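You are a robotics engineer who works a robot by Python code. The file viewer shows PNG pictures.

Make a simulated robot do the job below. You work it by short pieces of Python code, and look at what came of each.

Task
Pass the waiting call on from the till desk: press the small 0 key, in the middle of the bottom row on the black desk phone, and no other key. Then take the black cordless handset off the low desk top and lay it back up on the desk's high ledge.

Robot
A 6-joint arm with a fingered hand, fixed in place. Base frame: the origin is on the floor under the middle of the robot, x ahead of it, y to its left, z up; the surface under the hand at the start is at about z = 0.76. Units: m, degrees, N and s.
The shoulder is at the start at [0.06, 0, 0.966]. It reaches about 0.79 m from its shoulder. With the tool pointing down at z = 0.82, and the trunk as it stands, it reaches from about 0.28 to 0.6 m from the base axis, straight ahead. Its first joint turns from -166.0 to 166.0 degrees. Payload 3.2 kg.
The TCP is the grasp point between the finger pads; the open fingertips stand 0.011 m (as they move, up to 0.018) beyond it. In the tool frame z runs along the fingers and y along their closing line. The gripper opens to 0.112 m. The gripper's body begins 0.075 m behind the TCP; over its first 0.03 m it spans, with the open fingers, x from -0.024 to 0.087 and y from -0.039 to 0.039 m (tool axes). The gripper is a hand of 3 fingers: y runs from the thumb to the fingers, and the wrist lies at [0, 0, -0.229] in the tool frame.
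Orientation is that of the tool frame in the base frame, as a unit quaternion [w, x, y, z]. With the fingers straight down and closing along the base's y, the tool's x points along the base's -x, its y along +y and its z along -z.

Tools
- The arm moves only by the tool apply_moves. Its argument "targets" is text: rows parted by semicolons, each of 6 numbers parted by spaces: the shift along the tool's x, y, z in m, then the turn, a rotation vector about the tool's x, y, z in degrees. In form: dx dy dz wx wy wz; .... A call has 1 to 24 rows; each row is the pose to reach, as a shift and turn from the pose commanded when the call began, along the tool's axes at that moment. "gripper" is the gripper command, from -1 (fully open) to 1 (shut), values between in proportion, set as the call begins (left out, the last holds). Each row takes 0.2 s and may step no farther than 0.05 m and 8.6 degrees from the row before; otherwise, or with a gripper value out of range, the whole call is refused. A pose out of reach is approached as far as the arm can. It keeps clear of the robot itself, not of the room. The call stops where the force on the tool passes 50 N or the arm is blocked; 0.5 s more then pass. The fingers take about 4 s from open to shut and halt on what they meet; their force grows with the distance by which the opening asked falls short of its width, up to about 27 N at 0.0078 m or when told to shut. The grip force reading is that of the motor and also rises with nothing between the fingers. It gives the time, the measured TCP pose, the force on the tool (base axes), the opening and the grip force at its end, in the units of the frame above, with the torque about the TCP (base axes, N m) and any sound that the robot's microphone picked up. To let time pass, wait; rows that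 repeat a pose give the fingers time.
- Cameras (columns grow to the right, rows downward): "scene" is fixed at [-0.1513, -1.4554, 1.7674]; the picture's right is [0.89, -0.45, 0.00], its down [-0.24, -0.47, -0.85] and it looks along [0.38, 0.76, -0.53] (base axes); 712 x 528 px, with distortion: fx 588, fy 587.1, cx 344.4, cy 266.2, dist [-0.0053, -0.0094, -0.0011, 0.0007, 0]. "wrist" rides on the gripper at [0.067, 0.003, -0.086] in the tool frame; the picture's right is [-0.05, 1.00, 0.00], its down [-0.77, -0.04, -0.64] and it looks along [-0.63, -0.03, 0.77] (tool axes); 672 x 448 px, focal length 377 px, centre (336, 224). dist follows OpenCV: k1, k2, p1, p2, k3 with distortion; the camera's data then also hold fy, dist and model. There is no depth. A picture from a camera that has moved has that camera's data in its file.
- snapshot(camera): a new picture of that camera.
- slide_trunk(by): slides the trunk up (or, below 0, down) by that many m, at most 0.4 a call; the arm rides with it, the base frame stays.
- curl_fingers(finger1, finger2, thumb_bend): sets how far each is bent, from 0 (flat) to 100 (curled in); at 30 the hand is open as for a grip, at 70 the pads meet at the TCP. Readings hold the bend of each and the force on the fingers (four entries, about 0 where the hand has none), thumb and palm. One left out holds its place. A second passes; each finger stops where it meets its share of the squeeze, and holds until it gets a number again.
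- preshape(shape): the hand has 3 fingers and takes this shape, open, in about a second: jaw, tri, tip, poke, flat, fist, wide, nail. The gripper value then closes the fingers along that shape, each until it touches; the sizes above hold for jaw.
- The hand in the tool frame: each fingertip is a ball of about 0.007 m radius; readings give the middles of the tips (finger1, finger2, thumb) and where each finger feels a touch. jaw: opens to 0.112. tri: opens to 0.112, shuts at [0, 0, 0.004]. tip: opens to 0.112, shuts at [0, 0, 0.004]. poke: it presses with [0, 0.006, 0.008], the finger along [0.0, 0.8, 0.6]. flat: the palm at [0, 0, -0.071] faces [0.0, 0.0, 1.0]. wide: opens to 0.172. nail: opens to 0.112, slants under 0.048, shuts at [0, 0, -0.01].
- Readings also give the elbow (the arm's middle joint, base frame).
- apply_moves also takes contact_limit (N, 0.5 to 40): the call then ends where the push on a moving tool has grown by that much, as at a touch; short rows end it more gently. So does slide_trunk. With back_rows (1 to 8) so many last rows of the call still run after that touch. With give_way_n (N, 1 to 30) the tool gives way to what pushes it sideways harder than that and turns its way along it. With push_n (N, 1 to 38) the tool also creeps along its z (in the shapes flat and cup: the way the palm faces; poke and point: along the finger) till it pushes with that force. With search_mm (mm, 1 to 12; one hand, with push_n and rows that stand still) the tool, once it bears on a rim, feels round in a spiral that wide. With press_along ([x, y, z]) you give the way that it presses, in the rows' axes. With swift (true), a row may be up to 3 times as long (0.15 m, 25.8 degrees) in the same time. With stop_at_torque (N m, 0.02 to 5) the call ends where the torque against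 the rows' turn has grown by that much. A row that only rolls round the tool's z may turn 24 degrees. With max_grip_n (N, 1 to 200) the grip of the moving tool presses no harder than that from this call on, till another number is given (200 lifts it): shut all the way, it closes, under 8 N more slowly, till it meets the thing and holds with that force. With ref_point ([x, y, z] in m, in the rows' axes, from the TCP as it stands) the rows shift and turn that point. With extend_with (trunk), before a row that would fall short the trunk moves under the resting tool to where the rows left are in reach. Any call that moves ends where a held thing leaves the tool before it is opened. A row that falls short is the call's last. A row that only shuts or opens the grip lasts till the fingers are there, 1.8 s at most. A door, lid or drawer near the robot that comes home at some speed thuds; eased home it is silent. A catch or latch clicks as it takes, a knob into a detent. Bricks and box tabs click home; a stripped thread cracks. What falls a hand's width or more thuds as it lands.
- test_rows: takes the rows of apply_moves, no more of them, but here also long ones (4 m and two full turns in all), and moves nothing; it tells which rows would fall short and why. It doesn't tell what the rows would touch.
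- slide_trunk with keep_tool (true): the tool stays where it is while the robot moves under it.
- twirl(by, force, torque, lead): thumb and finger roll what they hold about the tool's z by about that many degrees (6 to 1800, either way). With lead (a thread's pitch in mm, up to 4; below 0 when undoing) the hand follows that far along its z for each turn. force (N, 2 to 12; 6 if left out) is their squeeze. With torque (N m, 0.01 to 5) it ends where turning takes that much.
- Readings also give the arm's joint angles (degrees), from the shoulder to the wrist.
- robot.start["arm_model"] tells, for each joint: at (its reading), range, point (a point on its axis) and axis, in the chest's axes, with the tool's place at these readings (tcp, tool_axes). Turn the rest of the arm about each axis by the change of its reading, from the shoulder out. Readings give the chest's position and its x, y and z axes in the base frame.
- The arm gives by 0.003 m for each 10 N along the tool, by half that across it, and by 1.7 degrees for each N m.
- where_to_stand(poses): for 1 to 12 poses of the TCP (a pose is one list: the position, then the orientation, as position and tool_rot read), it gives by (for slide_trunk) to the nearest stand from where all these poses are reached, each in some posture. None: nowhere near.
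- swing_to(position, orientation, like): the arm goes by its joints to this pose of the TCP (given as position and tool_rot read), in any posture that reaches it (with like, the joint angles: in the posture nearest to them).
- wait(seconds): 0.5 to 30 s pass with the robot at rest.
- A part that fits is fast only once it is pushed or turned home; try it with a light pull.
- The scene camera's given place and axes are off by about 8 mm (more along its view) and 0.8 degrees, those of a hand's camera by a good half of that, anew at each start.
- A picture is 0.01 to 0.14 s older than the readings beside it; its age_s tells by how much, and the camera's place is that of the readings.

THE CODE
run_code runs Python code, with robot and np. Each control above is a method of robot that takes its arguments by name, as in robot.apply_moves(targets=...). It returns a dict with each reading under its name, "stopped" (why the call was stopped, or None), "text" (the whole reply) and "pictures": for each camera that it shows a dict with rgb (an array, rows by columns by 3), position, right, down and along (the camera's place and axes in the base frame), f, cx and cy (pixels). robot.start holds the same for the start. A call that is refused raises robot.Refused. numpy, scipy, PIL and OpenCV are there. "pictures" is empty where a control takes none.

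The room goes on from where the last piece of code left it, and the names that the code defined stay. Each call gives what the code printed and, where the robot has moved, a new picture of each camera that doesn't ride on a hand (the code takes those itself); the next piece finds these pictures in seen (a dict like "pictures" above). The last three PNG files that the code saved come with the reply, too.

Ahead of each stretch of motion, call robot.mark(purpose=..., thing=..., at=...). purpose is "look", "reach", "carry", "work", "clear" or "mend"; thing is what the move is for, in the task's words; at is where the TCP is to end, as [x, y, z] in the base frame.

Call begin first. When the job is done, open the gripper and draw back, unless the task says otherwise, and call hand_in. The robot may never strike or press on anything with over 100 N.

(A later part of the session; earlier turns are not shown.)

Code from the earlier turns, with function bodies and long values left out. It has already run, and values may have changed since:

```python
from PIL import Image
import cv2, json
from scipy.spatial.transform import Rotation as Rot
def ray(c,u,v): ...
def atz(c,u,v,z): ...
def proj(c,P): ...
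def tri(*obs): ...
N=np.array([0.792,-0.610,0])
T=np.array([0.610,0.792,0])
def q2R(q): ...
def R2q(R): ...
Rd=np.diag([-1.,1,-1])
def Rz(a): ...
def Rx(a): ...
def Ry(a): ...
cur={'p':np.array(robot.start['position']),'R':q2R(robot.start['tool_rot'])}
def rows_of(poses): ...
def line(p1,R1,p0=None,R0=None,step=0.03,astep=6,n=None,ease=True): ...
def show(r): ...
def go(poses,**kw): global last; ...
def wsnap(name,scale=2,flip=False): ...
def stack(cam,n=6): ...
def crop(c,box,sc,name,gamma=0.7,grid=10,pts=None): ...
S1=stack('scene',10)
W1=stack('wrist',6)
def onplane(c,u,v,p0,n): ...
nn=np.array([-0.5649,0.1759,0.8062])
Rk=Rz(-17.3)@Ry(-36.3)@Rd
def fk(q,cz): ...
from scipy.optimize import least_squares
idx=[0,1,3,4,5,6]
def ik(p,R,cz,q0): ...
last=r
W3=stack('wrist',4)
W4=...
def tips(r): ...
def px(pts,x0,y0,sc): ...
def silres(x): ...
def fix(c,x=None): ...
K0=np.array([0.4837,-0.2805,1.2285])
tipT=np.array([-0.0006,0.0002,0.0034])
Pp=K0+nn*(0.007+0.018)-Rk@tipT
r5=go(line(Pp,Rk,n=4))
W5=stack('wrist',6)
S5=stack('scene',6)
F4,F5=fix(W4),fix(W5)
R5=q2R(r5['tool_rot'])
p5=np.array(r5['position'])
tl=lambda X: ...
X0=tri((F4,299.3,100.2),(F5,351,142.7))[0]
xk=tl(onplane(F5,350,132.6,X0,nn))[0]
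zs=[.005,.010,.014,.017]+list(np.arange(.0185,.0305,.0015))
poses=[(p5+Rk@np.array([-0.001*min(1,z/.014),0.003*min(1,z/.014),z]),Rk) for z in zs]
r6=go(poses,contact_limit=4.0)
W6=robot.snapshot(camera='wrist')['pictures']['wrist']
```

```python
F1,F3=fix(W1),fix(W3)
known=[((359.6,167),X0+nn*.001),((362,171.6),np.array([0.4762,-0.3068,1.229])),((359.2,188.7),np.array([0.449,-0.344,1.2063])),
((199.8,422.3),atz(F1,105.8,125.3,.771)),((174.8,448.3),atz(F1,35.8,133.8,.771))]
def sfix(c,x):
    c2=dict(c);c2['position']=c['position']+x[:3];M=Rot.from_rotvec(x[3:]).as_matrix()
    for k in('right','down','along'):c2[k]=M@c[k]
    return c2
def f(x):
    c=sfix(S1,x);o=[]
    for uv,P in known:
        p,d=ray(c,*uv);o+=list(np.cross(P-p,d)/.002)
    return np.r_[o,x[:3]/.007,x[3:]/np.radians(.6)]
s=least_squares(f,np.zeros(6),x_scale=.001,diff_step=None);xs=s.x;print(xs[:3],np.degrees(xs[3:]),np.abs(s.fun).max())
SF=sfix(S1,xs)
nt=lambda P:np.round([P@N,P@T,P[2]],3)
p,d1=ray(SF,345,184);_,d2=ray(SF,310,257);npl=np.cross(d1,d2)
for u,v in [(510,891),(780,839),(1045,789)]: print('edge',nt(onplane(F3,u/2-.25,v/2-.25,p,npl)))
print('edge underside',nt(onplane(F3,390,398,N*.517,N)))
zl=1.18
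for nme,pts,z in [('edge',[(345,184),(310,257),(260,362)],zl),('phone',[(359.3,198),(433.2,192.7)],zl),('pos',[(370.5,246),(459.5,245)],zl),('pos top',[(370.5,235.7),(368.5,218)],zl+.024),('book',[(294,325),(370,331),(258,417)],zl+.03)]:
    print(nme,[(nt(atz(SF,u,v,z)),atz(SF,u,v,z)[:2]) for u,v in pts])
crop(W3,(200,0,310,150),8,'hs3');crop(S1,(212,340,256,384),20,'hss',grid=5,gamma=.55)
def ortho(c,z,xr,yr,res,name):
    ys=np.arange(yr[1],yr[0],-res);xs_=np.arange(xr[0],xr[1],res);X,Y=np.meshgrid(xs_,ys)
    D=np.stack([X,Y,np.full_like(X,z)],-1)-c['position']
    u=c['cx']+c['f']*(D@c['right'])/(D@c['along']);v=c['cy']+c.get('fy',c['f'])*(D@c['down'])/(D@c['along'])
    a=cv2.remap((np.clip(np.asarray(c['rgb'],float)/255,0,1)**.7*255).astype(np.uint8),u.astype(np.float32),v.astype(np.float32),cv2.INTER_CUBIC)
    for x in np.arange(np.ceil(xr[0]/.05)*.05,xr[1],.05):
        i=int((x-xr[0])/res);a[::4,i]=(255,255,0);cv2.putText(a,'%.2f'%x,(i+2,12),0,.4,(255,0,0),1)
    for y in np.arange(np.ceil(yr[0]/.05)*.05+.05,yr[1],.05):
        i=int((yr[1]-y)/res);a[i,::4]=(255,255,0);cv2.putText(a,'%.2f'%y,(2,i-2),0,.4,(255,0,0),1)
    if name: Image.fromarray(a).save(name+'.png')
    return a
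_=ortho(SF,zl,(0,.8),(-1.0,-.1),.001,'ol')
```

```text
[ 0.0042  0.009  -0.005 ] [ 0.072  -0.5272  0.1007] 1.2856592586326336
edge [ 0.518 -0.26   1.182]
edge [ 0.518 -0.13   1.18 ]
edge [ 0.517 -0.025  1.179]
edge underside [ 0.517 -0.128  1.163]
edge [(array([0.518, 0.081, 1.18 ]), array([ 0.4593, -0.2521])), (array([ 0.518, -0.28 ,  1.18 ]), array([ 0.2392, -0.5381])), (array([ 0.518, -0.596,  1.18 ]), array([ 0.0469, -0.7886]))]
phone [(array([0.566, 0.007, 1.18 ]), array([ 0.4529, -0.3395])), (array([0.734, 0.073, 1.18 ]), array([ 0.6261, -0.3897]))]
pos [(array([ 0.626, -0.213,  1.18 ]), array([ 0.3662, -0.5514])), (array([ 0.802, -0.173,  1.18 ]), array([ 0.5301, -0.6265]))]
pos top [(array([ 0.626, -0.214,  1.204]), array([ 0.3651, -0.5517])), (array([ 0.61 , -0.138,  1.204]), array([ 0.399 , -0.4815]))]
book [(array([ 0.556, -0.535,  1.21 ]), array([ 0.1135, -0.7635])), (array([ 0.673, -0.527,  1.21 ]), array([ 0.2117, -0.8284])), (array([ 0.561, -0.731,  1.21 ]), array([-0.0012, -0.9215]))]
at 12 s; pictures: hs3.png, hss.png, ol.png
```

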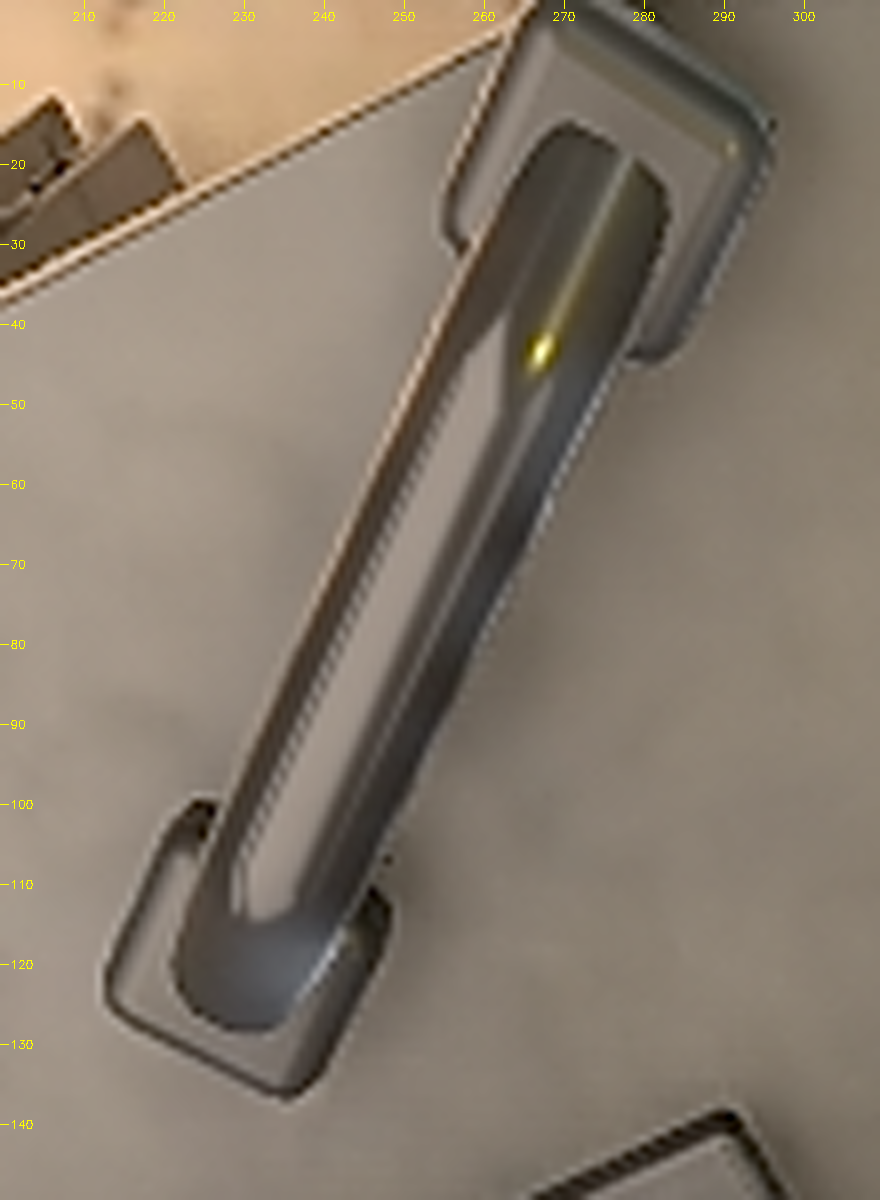

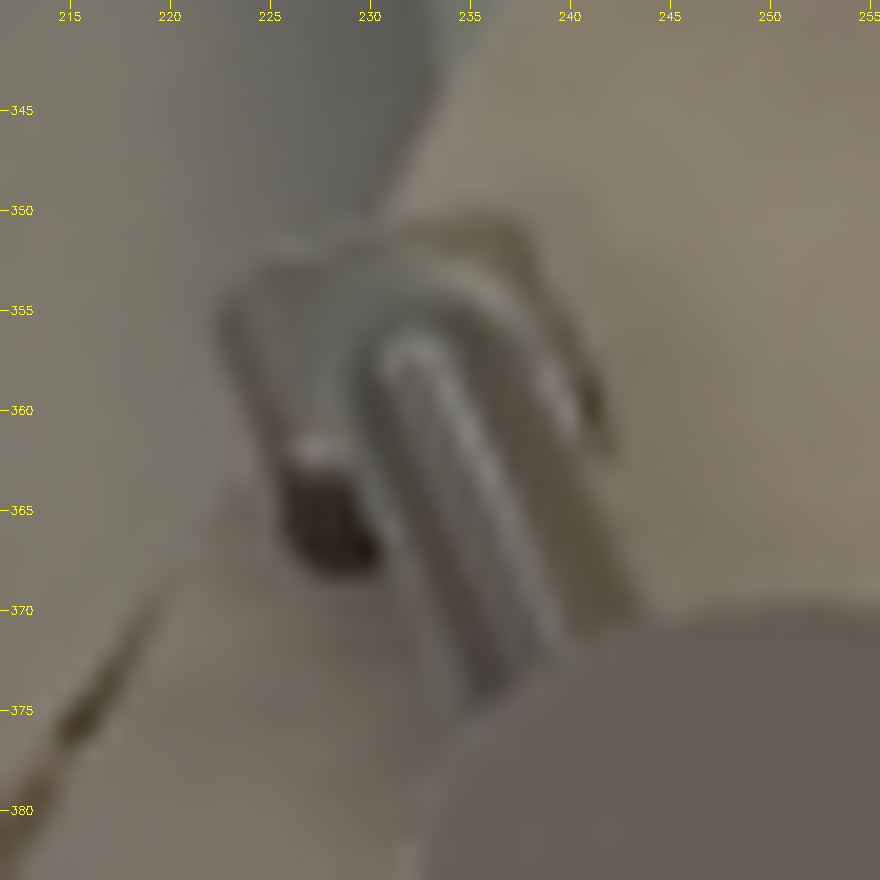

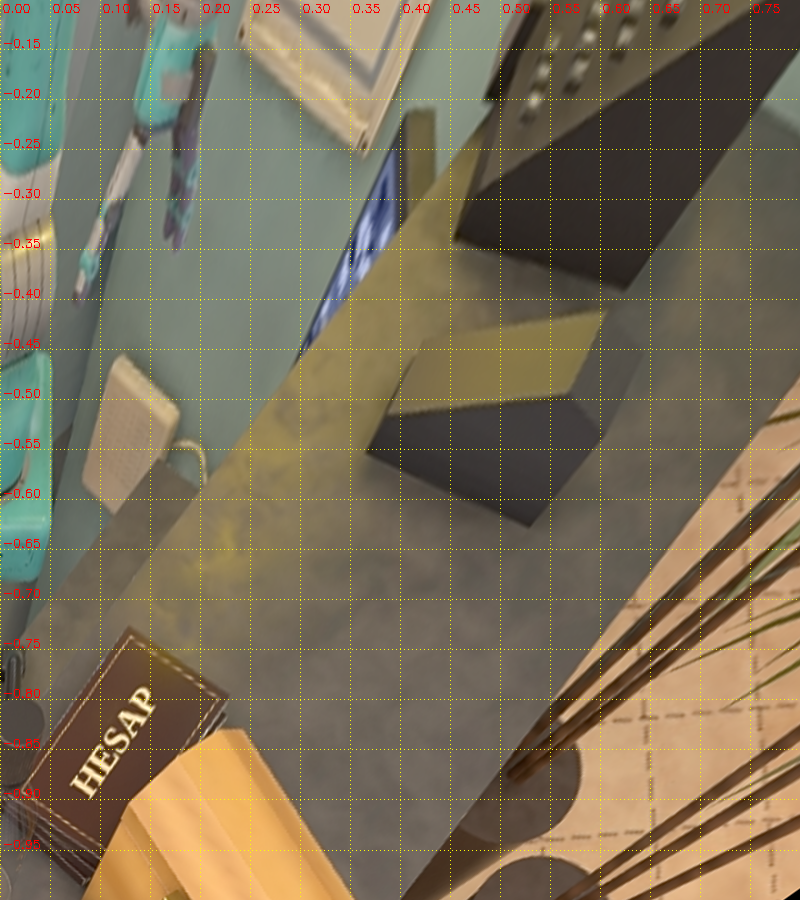

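```python
print('cup near',tri((F1,279.5,44.5),(F3,291,18),(SF,237,351.5)))
for z in (.78,.79,.80):
    print(z,[atz(F1,u,v,z) for u,v in [(259,48),(208,165),(222,100),(249,104)]],[atz(F3,u,v,z) for u,v in [(276,21),(230,119)]])
a=ortho(F1,.783,(0.0,.25),(-.52,-.2),.0004,None);b=ortho(F3,.783,(0.0,.25),(-.52,-.2),.0004,None)
Image.fromarray(np.hstack([a,b])).save('oh.png')
q6=r6['joint angles']
for tilt in (35,40,45):
    Rg=Rz(-91)@Ry(-tilt)@Rd;Pg=np.array([.117,-.348,.788])
    Rp=Rz(-27)@Ry(-tilt)@Rd;Ppl=np.array([.47,-.428,1.208])
    L=lambda p,R:list(map(float,p))+R2q(R)
    print(tilt,'pick',robot.where_to_stand(poses=[L(Pg,Rg),L(Pg+[0,0,.06],Rg)])['text'],'place',robot.where_to_stand(poses=[L(Ppl,Rp),L(Ppl+[0,0,.025],Rp)])['text'])
    print(ik(Ppl,Rp,1.096,q6),ik(Ppl+[0,0,.025],Rp,1.096,q6))
    for cz in (1.096,.95,.8):
        print(cz,ik(Pg,Rg,cz,[75,60,0,125,30,-60,-100]),ik(Pg,Rg,cz,[75,60,0,125,0,60,-120]))
```

```text
cup near (array([ 0.1364, -0.2769,  0.7844]), [0.0028, 0.0024, 0.003])
0.78 [array([ 0.1184, -0.289 ,  0.78  ]), array([ 0.1154, -0.4473,  0.78  ]), array([ 0.1035, -0.3591,  0.78  ]), array([ 0.131 , -0.3488,  0.78  ])] [array([ 0.1197, -0.2924,  0.78  ]), array([ 0.1135, -0.4484,  0.78  ])]
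0.79 [array([ 0.1187, -0.2857,  0.79  ]), array([ 0.1157, -0.4401,  0.79  ]), array([ 0.1042, -0.3542,  0.79  ]), array([ 0.131 , -0.3441,  0.79  ])] [array([ 0.1199, -0.2899,  0.79  ]), array([ 0.1138, -0.443 ,  0.79  ])]
0.8 [array([ 0.119 , -0.2825,  0.8   ]), array([ 0.1161, -0.433 ,  0.8   ]), array([ 0.1048, -0.3492,  0.8   ]), array([ 0.131 , -0.3394,  0.8   ])] [array([ 0.1201, -0.2874,  0.8   ]), array([ 0.1141, -0.4376,  0.8   ])]
35 pick by: 0.0 place by: None
(array([  51.4988,   45.181 ,    0.    ,   26.37  ,  -12.8391,   91.09  ,
       -140.8924]), np.float64(7.20011340229724e-13)) (array([  51.503 ,   48.8839,    0.    ,   13.9432,  -16.608 ,   99.3306,
       -142.2555]), np.float64(0.04213204325497306))
1.096 (array([ 74.7087,  55.4371,   0.    , 140.2776,  27.7985, -58.7316,
       -68.6053]), np.float64(8.003913035028731e-14)) (array([ 74.7087,  55.4371,   0.    , 140.2776,  27.7985, -58.7316,
       -68.6053]), np.float64(2.651743681492635e-14))
0.95 (array([ 74.7003,  18.5721,   0.    , 146.9018,  32.4368, -24.7674,
       -94.8427]), np.float64(4.2952980844266995e-14)) (array([  74.71  ,   18.5702,    0.    ,  146.8429, -160.002 ,   24.7043,
         72.5448]), np.float64(6.1473608982189e-10))
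0.8 (array([  69.4825,   -9.6521,    0.    ,  142.6593,  108.8855,  -20.3641,
       -172.    ]), np.float64(0.19249995462769962)) (array([ 74.7295,  -8.1863,   0.    , 133.2617, -31.1192,  26.4775,
       -60.5728]), np.float64(1.1619631197627992e-09))
40 pick by: -0.3 place by: None
(array([  52.3211,   36.201 ,    0.    ,   46.1337,   -1.998 ,   72.657 ,
       -138.967 ]), np.float64(3.938457697744011e-09)) (array([  52.3218,   39.8752,    0.    ,   33.5891,   -6.9468,   83.1966,
       -139.7845]), np.float64(9.794936451203148e-11))
1.096 (array([ 73.4945,  59.0089,   0.    , 141.8789,  32.4365, -70.7751,
       -63.3362]), np.float64(2.0378164675645204e-11)) (array([ 73.4945,  59.0089,   0.    , 141.8789,  32.4365, -70.7751,
       -63.3362]), np.float64(3.9744023835296355e-15))
0.95 (array([ 73.006 ,  19.4006,   0.    , 147.    ,  37.2749, -28.0604,
       -96.0541]), np.float64(0.07170549073973892)) (array([ 73.0061,  19.4005,   0.    , 147.    ,  37.2747, -28.0604,
       -96.054 ]), np.float64(0.07170549073540702))
0.8 (array([  70.6355,  -10.355 ,    0.    ,  143.2527,  106.141 ,  -18.2171,
       -172.    ]), np.float64(0.11042543165432807)) (array([ 73.524 ,  -9.8371,   0.    , 137.8414, -45.5188,  19.9983,
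       -42.3012]), np.float64(2.174676015493645e-09))
45 pick by: -0.3 place by: None
(array([  53.1325,   31.2859,    0.    ,   57.7169,    7.277 ,   60.2322,
       -140.4244]), np.float64(2.82189909199785e-15)) (array([  53.1334,   32.817 ,    0.    ,   49.525 ,    3.1001,   67.6785,
       -139.6522]), np.float64(1.535034476485321e-11))
1.096 (array([ 72.1978,  63.1366,   0.    , 142.7627,  37.8574, -82.8393,
       -57.5643]), np.float64(9.895365338882368e-10)) (array([ 72.1978,  63.1366,   0.    , 142.7627,  37.8574, -82.8393,
       -57.5643]), np.float64(1.2884807803062845e-12))
0.95 (array([ 70.7191,  20.5369,   0.    , 147.    ,  43.2449, -32.0865,
       -97.1126]), np.float64(0.14327592784775897)) (array([ 70.7195,  20.5368,   0.    , 147.    ,  43.244 , -32.0861,
       -97.1123]), np.float64(0.1432759278689721))
0.8 (array([  71.4733,  -10.9616,    0.    ,  143.666 ,  104.0297,  -16.7077,
       -172.    ]), np.float64(0.027942898869468488)) (array([ 72.2361, -10.934 ,   0.    , 142.2973, -72.885 ,  16.3233,
       -12.4094]), np.float64(2.734632523648985e-12))
at 12 s; pictures: scene, oh.png
```

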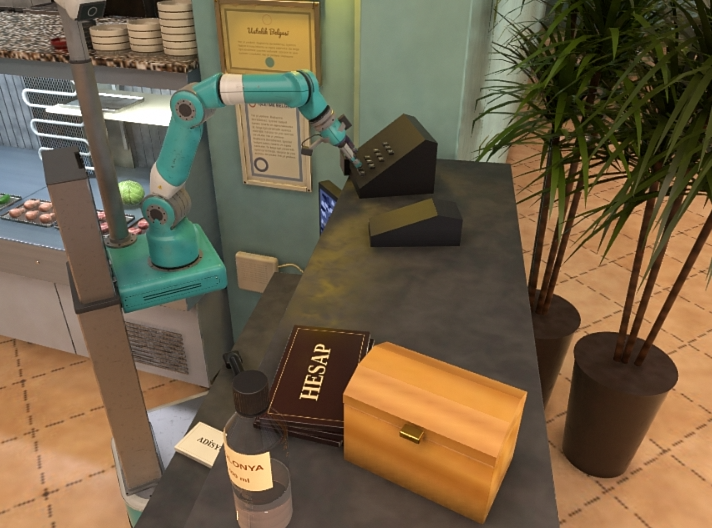

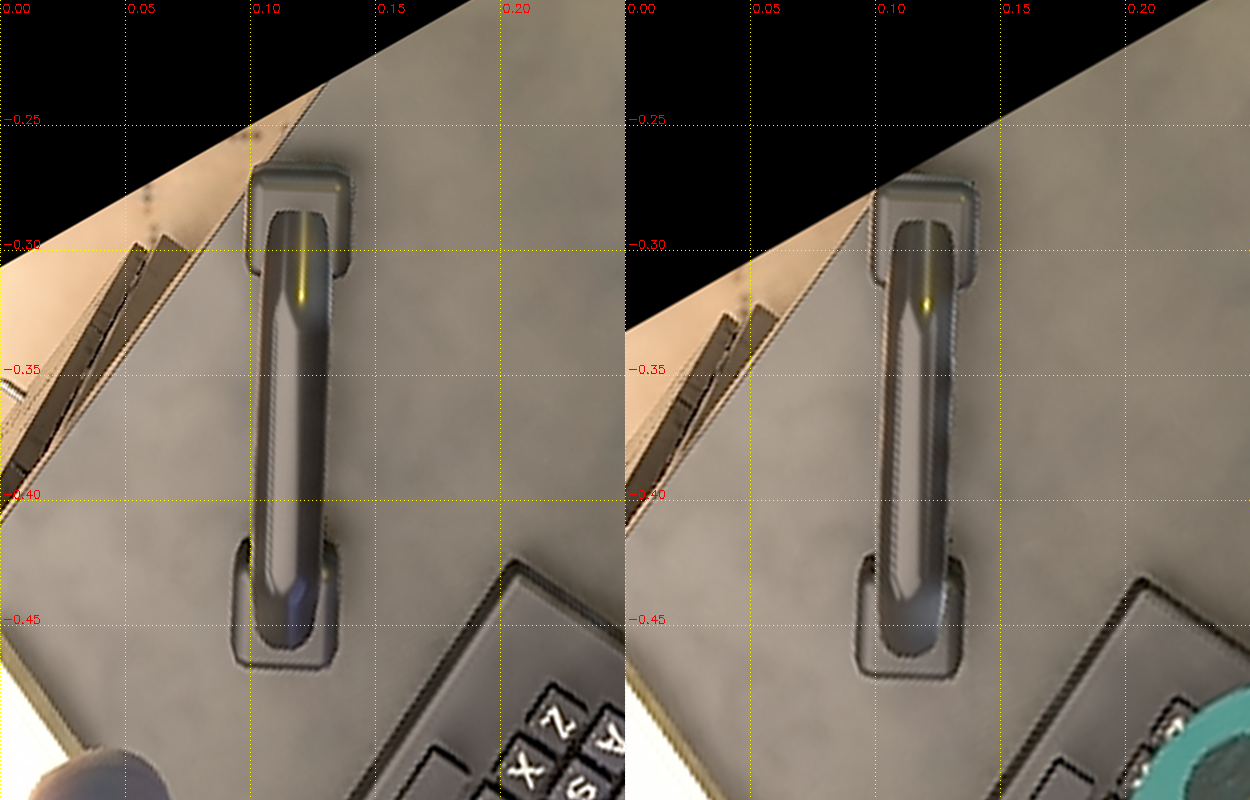

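```python
cur['R']=Rk
back=(cur['p']+nn*.05,Rk)
for tilt in (30,35,40,45):
    for P in ([.47,-.428,1.233],[.455,-.42,1.225],[.44,-.41,1.225]):
        Rp=Rz(-27)@Ry(-tilt)@Rd
        t=robot.test_rows(targets=rows_of([back,(np.array(P),Rp)]))
        print(tilt,P,t['text'].split('fingertips')[0].strip(),'|',robot.where_to_stand(poses=[L(P,Rp)])['text'],ik(np.array(P),Rp,1.096,q6)[0][3].round())
```

```text
30 [0.47, -0.428, 1.233] would fall short: row 2 (row 2: the arm is stretched; short by 0.048 m and 3.0 degrees; no clear posture reaches the last pose from here; it does with the tool turned by [-14.0, -27.0, 0.0] degrees about the base axes; with extend_with the robot looks for a place from which the rows are in reach) | by: None 14.0
30 [0.455, -0.42, 1.225] would fall short: row 2 (row 2: the arm is stretched; short by 0.018 m and 1.0 degrees; no clear posture reaches the last pose from here; it does with the tool turned by [-7.0, -13.0, 0.0] degrees about the base axes; with extend_with the robot looks for a place from which the rows are in reach) | by: None 14.0
30 [0.44, -0.41, 1.225] every row is in reach | by: None 24.0
35 [0.47, -0.428, 1.233] would fall short: row 2 (row 2: the arm is stretched; short by 0.016 m and 1.0 degrees; no clear posture reaches the last pose from here; it does with the tool turned by [-7.0, -13.0, 0.0] degrees about the base axes; with extend_with the robot looks for a place from which the rows are in reach) | by: None 14.0
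35 [0.455, -0.42, 1.225] every row is in reach | by: None 32.0
35 [0.44, -0.41, 1.225] every row is in reach | by: None 45.0
40 [0.47, -0.428, 1.233] every row is in reach | by: None 34.0
40 [0.455, -0.42, 1.225] every row is in reach | by: None 49.0
40 [0.44, -0.41, 1.225] every row is in reach | by: 0.0 57.0
45 [0.47, -0.428, 1.233] every row is in reach | by: None 50.0
45 [0.455, -0.42, 1.225] every row is in reach | by: 0.0 60.0
45 [0.44, -0.41, 1.225] every row is in reach | by: 0.0 67.0
at 12 s; pictures: scene
```

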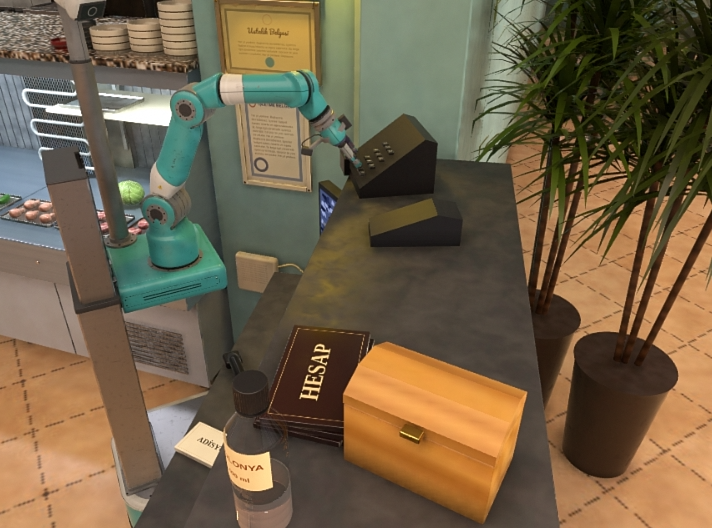

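```python
print('mon2 corner',nt(tri((F1,297,316),(F3,302,261))[0]),'mon1 far corner',onplane(F1,425,322,[.45,-.107,1.12],np.array([1,0.02,0])))
tilt=40
Rg=Rz(-92)@Ry(-tilt)@Rd;Pg=np.array([.1168,-.362,.788])
Ppre=Pg+[0,0.01,.075]
qpre,e=ik(Ppre,Rg,1.096,[75,60,0,125,30,-60,-70]);print('qpre',qpre,e)
qg,e=ik(Pg,Rg,1.096,qpre);print('qg',qg,e)
Pr=np.array([0.37,-0.26,1.275]);Rr=Rz(-28)@Ry(-36)@Rd
qr,e=ik(Pr,Rr,1.096,q6);print('qr',qr,e)
def jpath(qa,qb,n=12,pr=True):
    out=[]
    for s in np.linspace(0,1,n+1):
        q=qa+(qb-qa)*s;p,R,pts=fk(q,1.096);out.append((p,Rot.from_matrix(R).as_matrix()))
        H=R@Rg.T;far=p+H@np.array([0,-.108,-.028])
        if pr: print('%.2f'%s,p,'nt',nt(p),'tilt %.0f'%np.degrees(np.arccos(-R[2,2])),'hs tilt %.0f'%np.degrees(np.arccos(min(1,H[2,2]))),'far',nt(far),'wrist',pts[5],'elbow',nt(pts[3]))
    return out
jp=jpath(qr,qpre)
t=robot.test_rows(targets=rows_of([back]+jp+[(Pg,Rg)]));print(t['text'])
Pu=np.array([0.27,-0.35,1.255]);Ru=Rz(-56)@Ry(-tilt)@Rd
qu,e=ik(Pu,Ru,1.096,q6);print('qu',qu,e)
jp2=jpath(qpre,qu)
```

```text
mon2 corner [ 0.669 -0.313  0.791] mon1 far corner [ 0.4574 -0.4782  0.8734]
qpre [ 72.9076  39.2999   0.     147.      31.5413 -52.543  -73.7394] 0.02196906773843837
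qg [ 73.9366  58.3181   0.     139.0877  31.9714 -66.5884 -65.4442] 2.5982767580302667e-15
qr [  45.8292   -2.7518    0.       85.4482   -9.1323   74.37   -130.6896] 2.922330663397924e-10
0.00 [ 0.37  -0.26   1.275] nt [0.452 0.02  1.275] tilt 36 hs tilt 4 far [0.555 0.041 1.24 ] wrist [ 0.2513 -0.1969  1.46  ] elbow [0.067 0.034 1.393]
0.08 [ 0.3739 -0.294   1.2339] nt [ 0.475 -0.005  1.234] tilt 36 hs tilt 4 far [0.58  0.008 1.198] wrist [ 0.2602 -0.2231  1.4192] elbow [0.085 0.03  1.391]
0.17 [ 0.372  -0.3243  1.1914] nt [ 0.492 -0.03   1.191] tilt 36 hs tilt 4 far [ 0.598 -0.026  1.156] wrist [ 0.2635 -0.2456  1.3767] elbow [0.102 0.024 1.389]
0.25 [ 0.364  -0.3506  1.1483] nt [ 0.502 -0.056  1.148] tilt 36 hs tilt 5 far [ 0.608 -0.062  1.113] wrist [ 0.2616 -0.2637  1.3334] elbow [0.119 0.018 1.385]
0.33 [ 0.3504 -0.3722  1.1054] nt [ 0.505 -0.081  1.105] tilt 36 hs tilt 5 far [ 0.609 -0.097  1.07 ] wrist [ 0.255  -0.2771  1.2902] elbow [0.134 0.01  1.38 ]
0.42 [ 0.3314 -0.3889  1.0634] nt [ 0.5   -0.106  1.063] tilt 36 hs tilt 6 far [ 0.602 -0.132  1.028] wrist [ 0.2445 -0.2854  1.2479] elbow [0.149 0.    1.373]
0.50 [ 0.3075 -0.4002  1.0233] nt [ 0.488 -0.129  1.023] tilt 36 hs tilt 6 far [ 0.587 -0.166  0.989] wrist [ 0.2307 -0.2883  1.2074] elbow [ 0.164 -0.01   1.366]
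0.58 [ 0.2796 -0.4059  0.9859] nt [ 0.469 -0.151  0.986] tilt 37 hs tilt 6 far [ 0.564 -0.198  0.952] wrist [ 0.2145 -0.2861  1.1695] elbow [ 0.176 -0.021  1.358]
0.67 [ 0.2485 -0.4058  0.952 ] nt [ 0.444 -0.17   0.952] tilt 37 hs tilt 5 far [ 0.534 -0.227  0.918] wrist [ 0.1966 -0.2788  1.135 ] elbow [ 0.188 -0.033  1.349]
0.75 [ 0.2155 -0.4     0.9222] nt [ 0.415 -0.185  0.922] tilt 37 hs tilt 4 far [ 0.498 -0.251  0.889] wrist [ 0.178  -0.2668  1.1043] elbow [ 0.199 -0.046  1.339]
0.83 [ 0.1817 -0.3889  0.8971] nt [ 0.381 -0.197  0.897] tilt 38 hs tilt 3 far [ 0.459 -0.271  0.865] wrist [ 0.1592 -0.2508  1.078 ] elbow [ 0.208 -0.059  1.328]
0.92 [ 0.1485 -0.373   0.8772] nt [ 0.345 -0.205  0.877] tilt 38 hs tilt 2 far [ 0.416 -0.285  0.846] wrist [ 0.1411 -0.2312  1.0565] elbow [ 0.216 -0.073  1.316]
1.00 [ 0.1172 -0.3531  0.8627] nt [ 0.308 -0.208  0.863] tilt 39 hs tilt 1 far [ 0.373 -0.294  0.833] wrist [ 0.1242 -0.209   1.0401] elbow [ 0.222 -0.087  1.303]
every row is in reach
fingertips at the last pose, as now bent (base frame): [[0.127, -0.337, 0.802], [0.127, -0.353, 0.815], [0.118, -0.365, 0.785]]
qu [  60.7508   -6.4412    0.       95.9044  -11.9297   59.2638 -112.0292] 7.092953172787778e-10
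0.00 [ 0.1172 -0.3531  0.8627] nt [ 0.308 -0.208  0.863] tilt 39 hs tilt 1 far [ 0.373 -0.294  0.833] wrist [ 0.1242 -0.209   1.0401] elbow [ 0.222 -0.087  1.303]
0.08 [ 0.1401 -0.3729  0.8792] nt [ 0.338 -0.21   0.879] tilt 39 hs tilt 2 far [ 0.408 -0.292  0.849] wrist [ 0.1349 -0.2294  1.0572] elbow [ 0.212 -0.076  1.317]
0.17 [ 0.1634 -0.3901  0.9002] nt [ 0.367 -0.209  0.9  ] tilt 39 hs tilt 4 far [ 0.441 -0.287  0.87 ] wrist [ 0.1458 -0.2478  1.0784] elbow [ 0.201 -0.064  1.33 ]
0.25 [ 0.1861 -0.4041  0.9255] nt [ 0.394 -0.207  0.925] tilt 39 hs tilt 5 far [ 0.472 -0.28   0.895] wrist [ 0.1566 -0.2637  1.1036] elbow [ 0.19  -0.053  1.342]
0.33 [ 0.2075 -0.4145  0.9546] nt [ 0.417 -0.202  0.955] tilt 39 hs tilt 6 far [ 0.5   -0.27   0.924] wrist [ 0.1669 -0.2765  1.1324] elbow [ 0.177 -0.042  1.352]
0.42 [ 0.2268 -0.4209  0.987 ] nt [ 0.436 -0.195  0.987] tilt 39 hs tilt 6 far [ 0.524 -0.258  0.957] wrist [ 0.1763 -0.2858  1.1644] elbow [ 0.163 -0.031  1.362]
0.50 [ 0.2435 -0.4233  1.0221] nt [ 0.451 -0.187  1.022] tilt 39 hs tilt 6 far [ 0.542 -0.244  0.993] wrist [ 0.1845 -0.291   1.1992] elbow [ 0.149 -0.02   1.37 ]
0.58 [ 0.257  -0.4214  1.0594] nt [ 0.461 -0.177  1.059] tilt 39 hs tilt 5 far [ 0.555 -0.228  1.03 ] wrist [ 0.1911 -0.292   1.2361] elbow [ 0.134 -0.01   1.377]
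0.67 [ 0.267  -0.4153  1.0981] nt [ 0.465 -0.166  1.098] tilt 39 hs tilt 5 far [ 0.562 -0.212  1.069] wrist [ 0.1957 -0.2885  1.2746] elbow [0.118 0.001 1.383]
0.75 [ 0.2733 -0.405   1.1377] nt [ 0.464 -0.154  1.138] tilt 40 hs tilt 4 far [ 0.563 -0.195  1.109] wrist [ 0.198  -0.2803  1.314 ] elbow [0.101 0.01  1.388]
0.83 [ 0.2759 -0.3907  1.1775] nt [ 0.457 -0.141  1.177] tilt 40 hs tilt 2 far [ 0.558 -0.178  1.149] wrist [ 0.1976 -0.2675  1.3535] elbow [0.084 0.02  1.391]
0.92 [ 0.2747 -0.3723  1.2168] nt [ 0.445 -0.127  1.217] tilt 40 hs tilt 1 far [ 0.547 -0.161  1.188] wrist [ 0.1942 -0.25    1.3925] elbow [0.066 0.028 1.393]
1.00 [ 0.27  -0.35   1.255] nt [ 0.427 -0.113  1.255] tilt 40 hs tilt 0 far [ 0.531 -0.143  1.227] wrist [ 0.1877 -0.2281  1.4302] elbow [0.048 0.036 1.394]
at 12 s; pictures: scene
```

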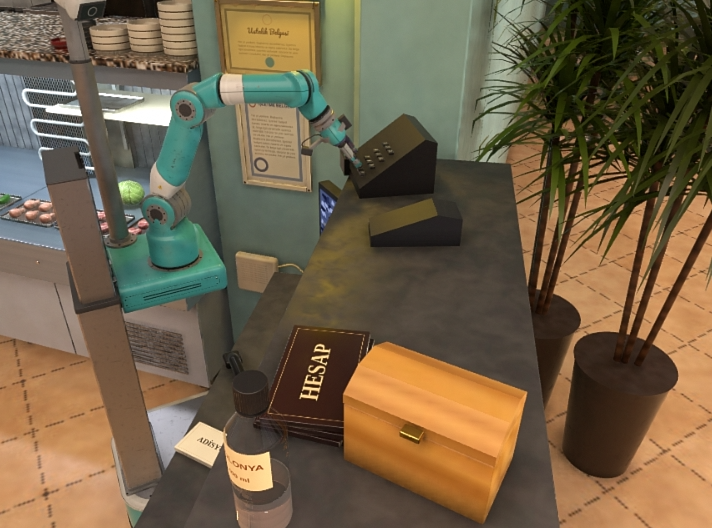

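```python
Pr=np.array([0.36,-0.275,1.27]);Rr=Rz(-36)@Ry(-37)@Rd
p0=cur['p'].copy();B=[p0,p0+nn*.055,Pr+np.array([.05,.012,.012]),Pr]
rv=Rot.from_matrix(Rk.T@Rr).as_rotvec();poses=[]
for s in (.08,.22,.4,.6,.78,.92,1):
    p=(1-s)**3*B[0]+3*s*(1-s)**2*B[1]+3*s*s*(1-s)*B[2]+s**3*B[3]
    a=max(0,(s-.15)/.85)
    poses.append((p,Rk@Rot.from_rotvec(rv*a).as_matrix()))
t=robot.test_rows(targets=rows_of(poses));print(t['text'])
assert 'every row' in t['text']
robot.mark(purpose='clear',thing='0 key on the black desk phone',at=[float(x) for x in Pr])
r7=go(poses)
robot.mark(purpose='reach',thing='black cordless handset',at=[float(x) for x in Pg])
r=robot.preshape(shape='jaw');last=r;print(r['text'])
W7=wsnap('w7');W7=stack('wrist',4)
```

```text
every row is in reach
fingertips at the last pose, as now bent (base frame): [[0.345, -0.254, 1.285], [0.359, -0.262, 1.297], [0.362, -0.276, 1.266]]
clock: 14.0
position: [0.362, -0.2751, 1.2693]
tool_rot: [0.304, 0.293, 0.901, -0.096]
ft_force: [0.0, 0.5, 0.7]
moment: [0.03, 0.02, 0.06]
width: 0.0003
grip_force: 0.0
shape: poke
bend: [81.0, 80.0, 34.0]
finger forces: [0.0, 0.0, 0.0, 0.0, 0.0, 0.0]
fingertips: [[0.011, 0.0087, -0.028], [-0.01, 0.0109, -0.0278], [0.0001, 0.0001, 0.0039]]
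joint angles: [45.9, -3.9, 0.0, 88.8, -11.5, 68.8, -120.6]
elbow: [0.0694, -0.0084, 1.394]
joints allow a turn about the tool's z of: [290.0, -50.0]
trunk travel left (down, up): [-0.579, 0.011]
chest position: [0.0007, 0.0, 1.0962]
chest axes: [[1.0, 0.0, 0.0], [0.0, 1.0, 0.0], [0.0, 0.0, 1.0]]
clock: 14.9
position: [0.3617, -0.2749, 1.2693]
tool_rot: [0.304, 0.292, 0.902, -0.096]
ft_force: [-0.7, 0.0, 0.0]
moment: [0.01, -0.03, -0.01]
width: 0.111
grip_force: 0.0
shape: jaw
bend: [32.0, 32.0, 30.0]
finger forces: [0.0, 0.0, 0.0, 0.0, 0.0, 0.0]
fingertips: [[0.0094, 0.0591, 0.0058], [-0.0101, 0.0586, 0.0052], [-0.0001, -0.0627, 0.0053]]
joint angles: [45.9, -3.9, 0.0, 88.8, -11.6, 68.9, -120.7]
elbow: [0.0694, -0.0084, 1.394]
trunk travel left (down, up): [-0.579, 0.011]
chest position: [0.0006, 0.0, 1.0962]
chest axes: [[1.0, 0.0, 0.0], [0.0, 1.0, 0.0], [0.0, 0.0, 1.0]]
at 15 s; pictures: scene, w7.png
```

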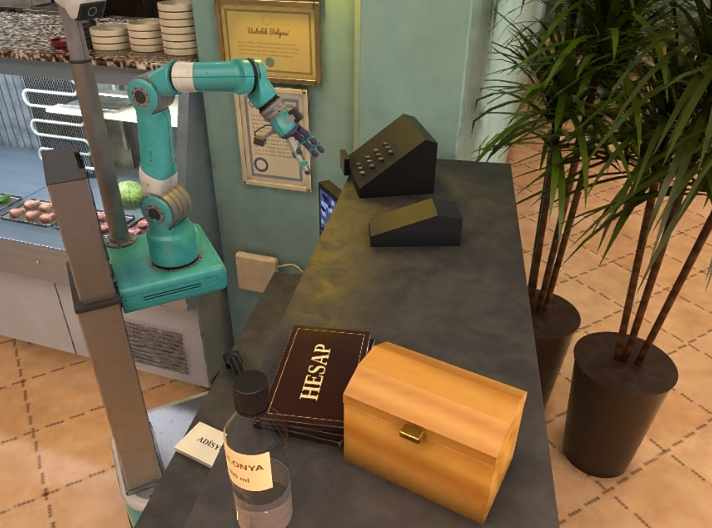

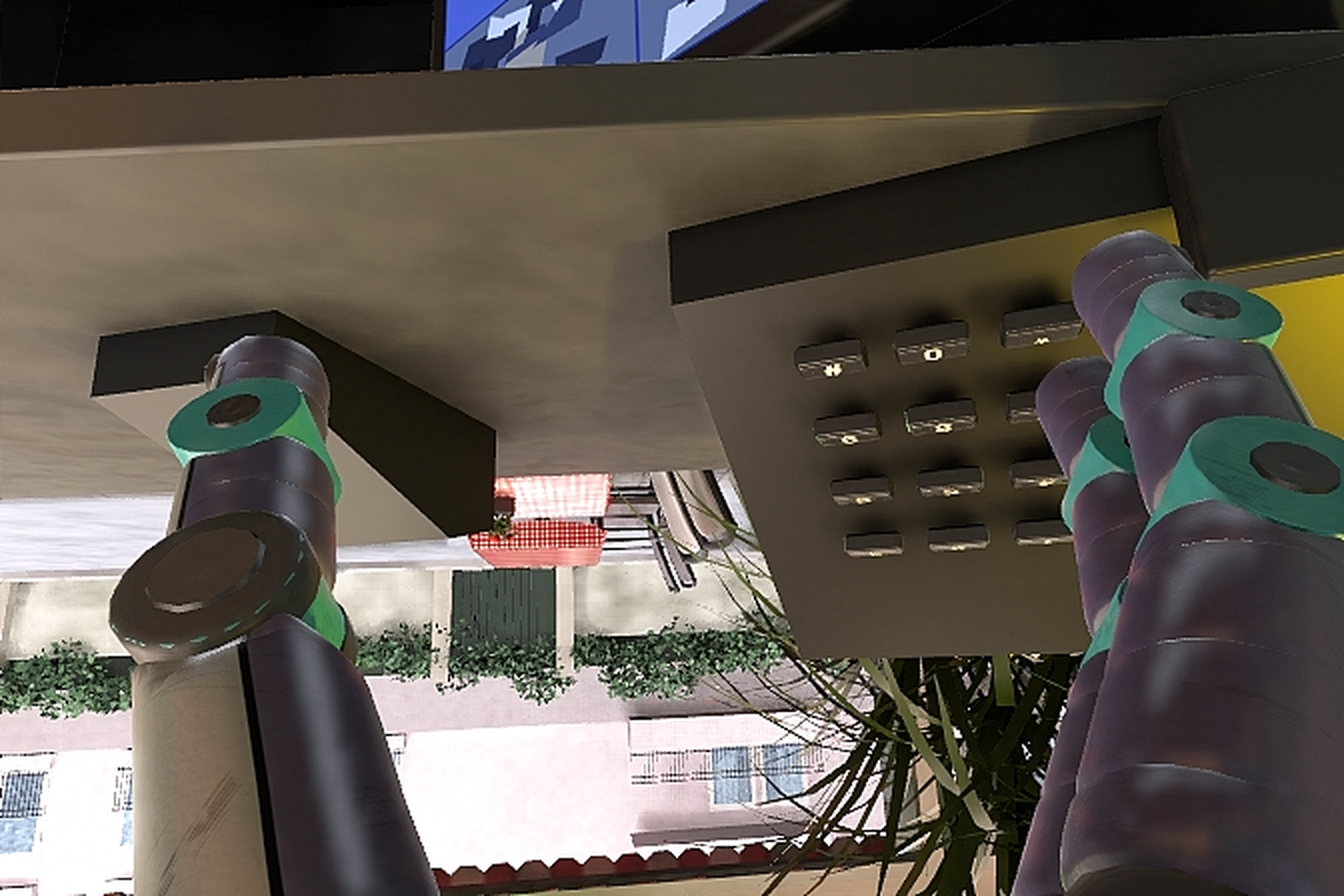

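```python
F7=fix(W7)
for nme,w,s_ in [('phone corner',(669,231),(359.3,198)),('pos right',(99,336),(370.5,246)),('key0',(933,354),(359.6,167))]:
    X,e=tri((F7,w[0]/2-.25,w[1]/2-.25),(SF,*s_));print(nme,X,nt(X),e)
for nme,w in [('pos left',(275,310)),('pos left far',(496,431)),('edge',(50,154)),('edge',(600,128)),('edge',(1100,110))]:
    X=atz(F7,w[0]/2-.25,w[1]/2-.25,1.18);print(nme,X,nt(X))
CZ=1.0962
def full(x):
    q=np.zeros(7);q[idx]=x;return q
from scipy.special import comb
def plan(qa,qb,extra,K=5,M=25):
    xa,xb=np.array(qa)[idx],np.array(qb)[idx];ss=np.linspace(0,1,M)
    def curve(c,ss):
        C=np.vstack([xa,c.reshape(K,6),xb]);n=K+1
        return np.array([[comb(n,i)*s**i*(1-s)**(n-i) for i in range(n+1)] for s in ss])@C
    def f(c):
        X=curve(c,ss);P=[];o=[]
        for x in X:
            p,R,pts=fk(full(x),CZ);P.append(p);o+=list(extra(p,R,x))
        P=np.array(P)
        return np.r_[o,np.diff(X,2,axis=0).ravel()*1.0,np.diff(X,axis=0).ravel()*.1,np.diff(P,axis=0).ravel()*100,np.diff(P,2,axis=0).ravel()*400]
    c0=np.array([xa+(xb-xa)*(i+1)/(K+1) for i in range(K)]).ravel()
    s=least_squares(f,c0,max_nfev=25)
    return lambda u:[full(x) for x in curve(s.x,u)]
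def ex_down(p,R,x):
    H=R@Rg.T
    return [H[0,2]*15,H[1,2]*15,max(0,p@N-(0.41+max(0,p[2]-1.21)))*300,max(0,x[2]-142)*1.0]
Ppre=np.array([.1168,-.372,.845])
qa=np.array(last['joint angles']);qpre,e=ik(Ppre,Rg,CZ,[75,60,0,125,30,-60,-70]);print(qpre,e)
cv=plan(qa,qpre,ex_down)
u=np.linspace(0,1,23)[1:];u=.4*u+.6*(3*u*u-2*u**3)
Q=cv(u);down=[]
for q in Q:
    p,R,pts=fk(q,CZ);R=Rot.from_matrix(R).as_matrix();down.append((p,R));print(q.round(0)[idx],p,nt(p)[:2],'tilt %.0f'%np.degrees(np.arccos(-R[2,2])),'cam',(p+R@[.087,0,-.09]).round(3))
print(robot.test_rows(targets=rows_of(down+[(Pg,Rg)]))['text'])
```

```text
phone corner [ 0.4504 -0.3436  1.1819] [0.566 0.003 1.182] [0.0004, 0.0004]
pos right [ 0.3639 -0.5566  1.1839] [ 0.628 -0.219  1.184] [0.0009, 0.0009]
key0 [ 0.4845 -0.2787  1.2291] [0.554 0.075 1.229] [0.0006, 0.0006]
pos left [ 0.4014 -0.4938  1.18  ] [ 0.619 -0.146  1.18 ]
pos left far [ 0.5756 -0.5786  1.18  ] [ 0.809 -0.107  1.18 ]
edge [ 0.3207 -0.439   1.18  ] [ 0.522 -0.152  1.18 ]
edge [ 0.4019 -0.3273  1.18  ] [ 0.518 -0.014  1.18 ]
edge [ 0.4756 -0.2295  1.18  ] [0.517 0.108 1.18 ]
[ 74.6151  44.4788   0.     142.5009  29.7419 -54.4834 -72.6942] 1.7652966703231633e-14
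[  47.   -5.   92.  -11.   66. -120.] [ 0.3525 -0.2761  1.2603] [ 0.448 -0.004] tilt 37 cam [ 0.253 -0.202  1.279]
[  48.   -7.   97.   -9.   63. -119.] [ 0.3415 -0.2779  1.2498] [ 0.44  -0.012] tilt 38 cam [ 0.244 -0.201  1.268]
[  50.   -9.  102.   -8.   59. -118.] [ 0.3283 -0.2803  1.2368] [ 0.431 -0.022] tilt 38 cam [ 0.234 -0.2    1.254]
[  52.  -11.  107.   -6.   54. -117.] [ 0.3139 -0.2834  1.2214] [ 0.422 -0.033] tilt 38 cam [ 0.222 -0.2    1.238]
[  54.  -13.  112.   -5.   49. -116.] [ 0.2991 -0.2876  1.2035] [ 0.412 -0.045] tilt 39 cam [ 0.211 -0.2    1.219]
[  56.  -14.  118.   -3.   43. -114.] [ 0.2845 -0.2931  1.1834] [ 0.404 -0.059] tilt 39 cam [ 0.201 -0.201  1.198]
[  58.  -14.  123.   -0.   36. -113.] [ 0.2705 -0.3001  1.1614] [ 0.397 -0.073] tilt 40 cam [ 0.191 -0.204  1.175]
[  60.  -13.  128.    2.   29. -111.] [ 0.2574 -0.3084  1.1378] [ 0.392 -0.087] tilt 40 cam [ 0.184 -0.208  1.151]
[  62.  -11.  132.    4.   22. -109.] [ 0.245  -0.3179  1.1132] [ 0.388 -0.102] tilt 40 cam [ 0.177 -0.214  1.126]
[  64.   -7.  135.    7.   15. -106.] [ 0.2331 -0.328   1.088 ] [ 0.385 -0.118] tilt 40 cam [ 0.171 -0.22   1.101]
[  65.   -4.  137.    9.    7. -104.] [ 0.2217 -0.3383  1.0624] [ 0.382 -0.133] tilt 40 cam [ 0.166 -0.227  1.075]
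[  67.    1.  139.   12.   -0. -101.] [ 0.2104 -0.3482  1.0367] [ 0.379 -0.147] tilt 40 cam [ 0.161 -0.234  1.05 ]
[ 68.   6. 140.  14.  -7. -99.] [ 0.1992 -0.3572  1.0112] [ 0.376 -0.161] tilt 40 cam [ 0.157 -0.24   1.025]
[ 69.  11. 141.  16. -14. -95.] [ 0.1881 -0.3649  0.9861] [ 0.372 -0.174] tilt 39 cam [ 0.153 -0.246  1.001]
[ 70.  17. 142.  19. -21. -92.] [ 0.1771 -0.3708  0.9618] [ 0.366 -0.186] tilt 39 cam [ 0.149 -0.25   0.977]
[ 71.  22. 142.  21. -27. -89.] [ 0.1662 -0.3749  0.9386] [ 0.36  -0.196] tilt 39 cam [ 0.145 -0.253  0.954]
[ 72.  27. 142.  23. -33. -86.] [ 0.1558 -0.3772  0.917 ] [ 0.353 -0.204] tilt 39 cam [ 0.14  -0.254  0.932]
[ 72.  31. 142.  25. -38. -82.] [ 0.1458 -0.3779  0.8974] [ 0.346 -0.21 ] tilt 39 cam [ 0.136 -0.254  0.912]
[ 73.  36. 142.  26. -43. -79.] [ 0.1367 -0.3772  0.8801] [ 0.338 -0.215] tilt 39 cam [ 0.132 -0.253  0.895]
[ 74.  39. 142.  28. -48. -77.] [ 0.1287 -0.3757  0.8655] [ 0.331 -0.219] tilt 40 cam [ 0.128 -0.251  0.88 ]
[ 74.  42. 142.  29. -52. -74.] [ 0.122  -0.3738  0.8538] [ 0.325 -0.222] tilt 40 cam [ 0.124 -0.249  0.867]
[ 75.  44. 143.  30. -54. -73.] [ 0.1168 -0.372   0.845 ] [ 0.319 -0.223] tilt 40 cam [ 0.121 -0.248  0.858]
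every row is in reach
fingertips at the last pose, as now bent (base frame): [[0.176, -0.36, 0.777], [0.175, -0.375, 0.789], [0.055, -0.363, 0.784]]
at 15 s; pictures: scene
```

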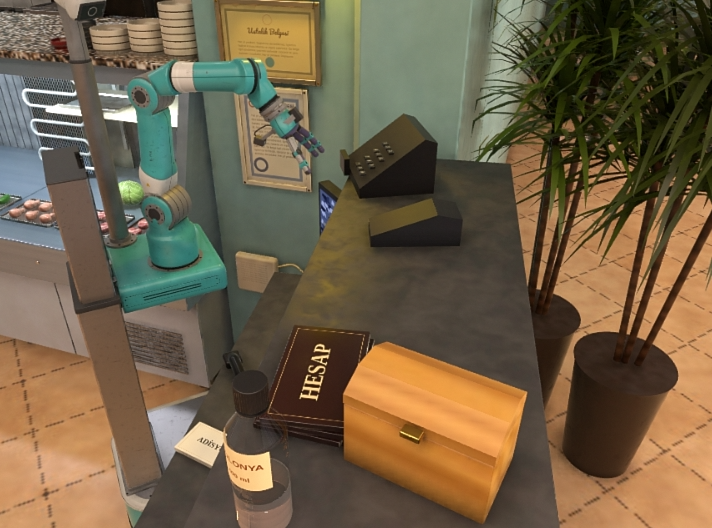

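```python
down[-1]=(Ppre,Rg)
cur['p']=np.array(last['position'])
robot.mark(purpose='reach',thing='black cordless handset',at=[float(x) for x in Ppre])
r8=go(down,gripper=-0.2)
W8=wsnap('w8');W8=stack('wrist',6)
```

```text
clock: 19.8
position: [0.1149, -0.3715, 0.8445]
tool_rot: [0.238, 0.676, 0.652, -0.247]
ft_force: [-0.8, 0.0, -0.6]
moment: [0.02, 0.0, 0.02]
width: 0.0661
grip_force: 0.0
shape: jaw
bend: [46.0, 46.0, 47.0]
finger forces: [0.1, 0.0, 0.0, 0.0, 0.1, 0.0]
fingertips: [[0.0101, 0.0389, 0.0034], [-0.0101, 0.0389, 0.004], [0.0003, -0.0412, 0.0031]]
joint angles: [75.1, 44.7, 0.0, 142.5, 29.4, -54.9, -72.5]
elbow: [0.1199, -0.2248, 1.2833]
joints allow a turn about the tool's z of: [240.0, -100.0]
trunk travel left (down, up): [-0.579, 0.011]
chest position: [0.0005, 0.0, 1.0962]
chest axes: [[1.0, 0.0, 0.0002], [0.0, 1.0, 0.0], [-0.0002, 0.0, 1.0]]
at 20 s; pictures: scene, w8.png
```

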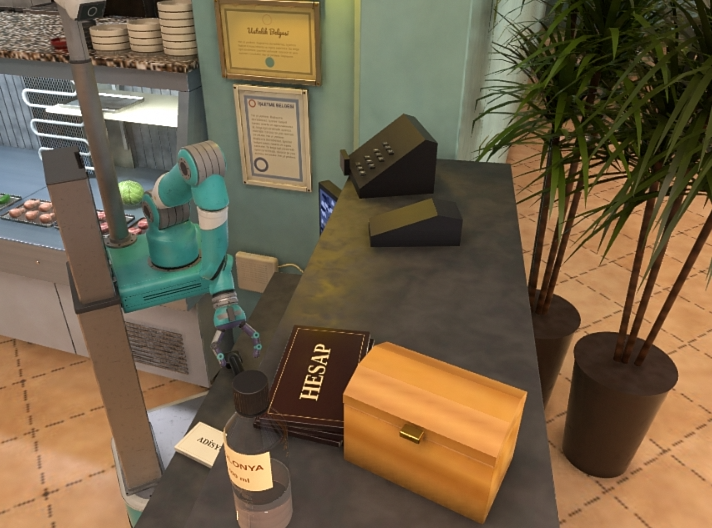

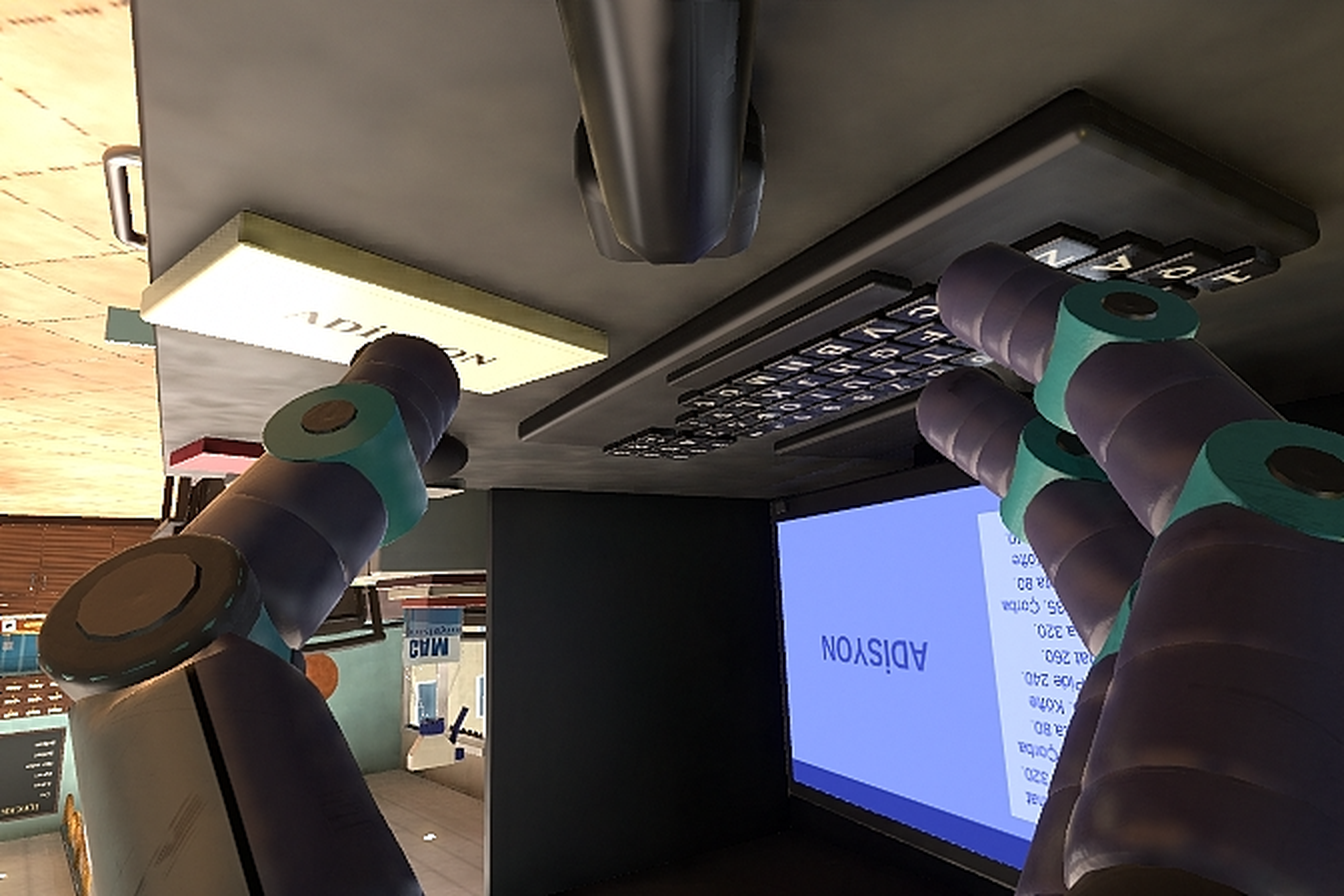

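```python
F8=fix(W8);h=lambda u,v:(u/2-.25,v/2-.25)
print(F8['position'])
print('pad top corner',tri((F8,*h(241,241)),(F1,*h(206,254))),'pad bottom',tri((F8,*h(245,210)),(F1,*h(214,250))))
print('kbd',tri((F8,*h(1078,88)),(F1,*h(565,365))))
print('far cup end',tri((F8,*h(675,262)),(F1,201,177.5)))
for z in (.78,.785,.79,.795,.80):
    a,b=atz(F8,*h(557,2),z),atz(F8,*h(757,2),z);c,d=atz(F8,*h(581,110),z),atz(F8,*h(749,100),z)
    e,f_=atz(F8,*h(574,160),z),atz(F8,*h(766,150),z)
    print(z,'handle',a,b,'w %.4f'%(b[0]-a[0]),'| %.4f %.4f y %.3f'%(c[0],d[0],c[1]),'| cup w %.4f'%(f_[0]-e[0]),'| F1 w %.4f'%(atz(F1,240.3,121,z)[0]-atz(F1,217.5,110,z)[0]),'cup %.4f'%(atz(F1,226,166,z)[0]-atz(F1,192,151,z)[0]))
a=ortho(F1,.79,(0.05,.18),(-.50,-.25),.0003,None);b=ortho(F8,.79,(0.05,.18),(-.50,-.25),.0003,None)
Image.fromarray(np.hstack([a,b])).save('oh.png')
crop(W8,(260,0,400,145),7,'h8',gamma=.55)
```

```text
[ 0.12   -0.2719  0.8699]
pad top corner (array([-0.0083, -0.4595,  0.775 ]), [0.0017, 0.0017]) pad bottom (array([-0.0082, -0.4611,  0.7654]), [0.0023, 0.0023])
kbd (array([ 0.2099, -0.4417,  0.7562]), [0.0009, 0.0009])
far cup end (array([ 0.1115, -0.4659,  0.7846]), [0.0019, 0.0019])
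0.78 handle [ 0.0972 -0.3754  0.78  ] [ 0.1286 -0.3787  0.78  ] w 0.0314 | 0.0957 0.1281 y -0.403 | cup w 0.0414 | F1 w 0.0268 cup 0.0426
0.785 handle [ 0.0984 -0.3697  0.785 ] [ 0.1281 -0.3727  0.785 ] w 0.0297 | 0.0971 0.1277 y -0.396 | cup w 0.0391 | F1 w 0.0265 cup 0.0421
0.79 handle [ 0.0997 -0.3639  0.79  ] [ 0.1277 -0.3668  0.79  ] w 0.0280 | 0.0984 0.1272 y -0.389 | cup w 0.0368 | F1 w 0.0262 cup 0.0416
0.795 handle [ 0.101  -0.3582  0.795 ] [ 0.1272 -0.3609  0.795 ] w 0.0262 | 0.0998 0.1268 y -0.381 | cup w 0.0345 | F1 w 0.0258 cup 0.0410
0.8 handle [ 0.1022 -0.3524  0.8   ] [ 0.1267 -0.3549  0.8   ] w 0.0245 | 0.1011 0.1263 y -0.374 | cup w 0.0322 | F1 w 0.0255 cup 0.0405
at 20 s; pictures: oh.png, h8.png
```

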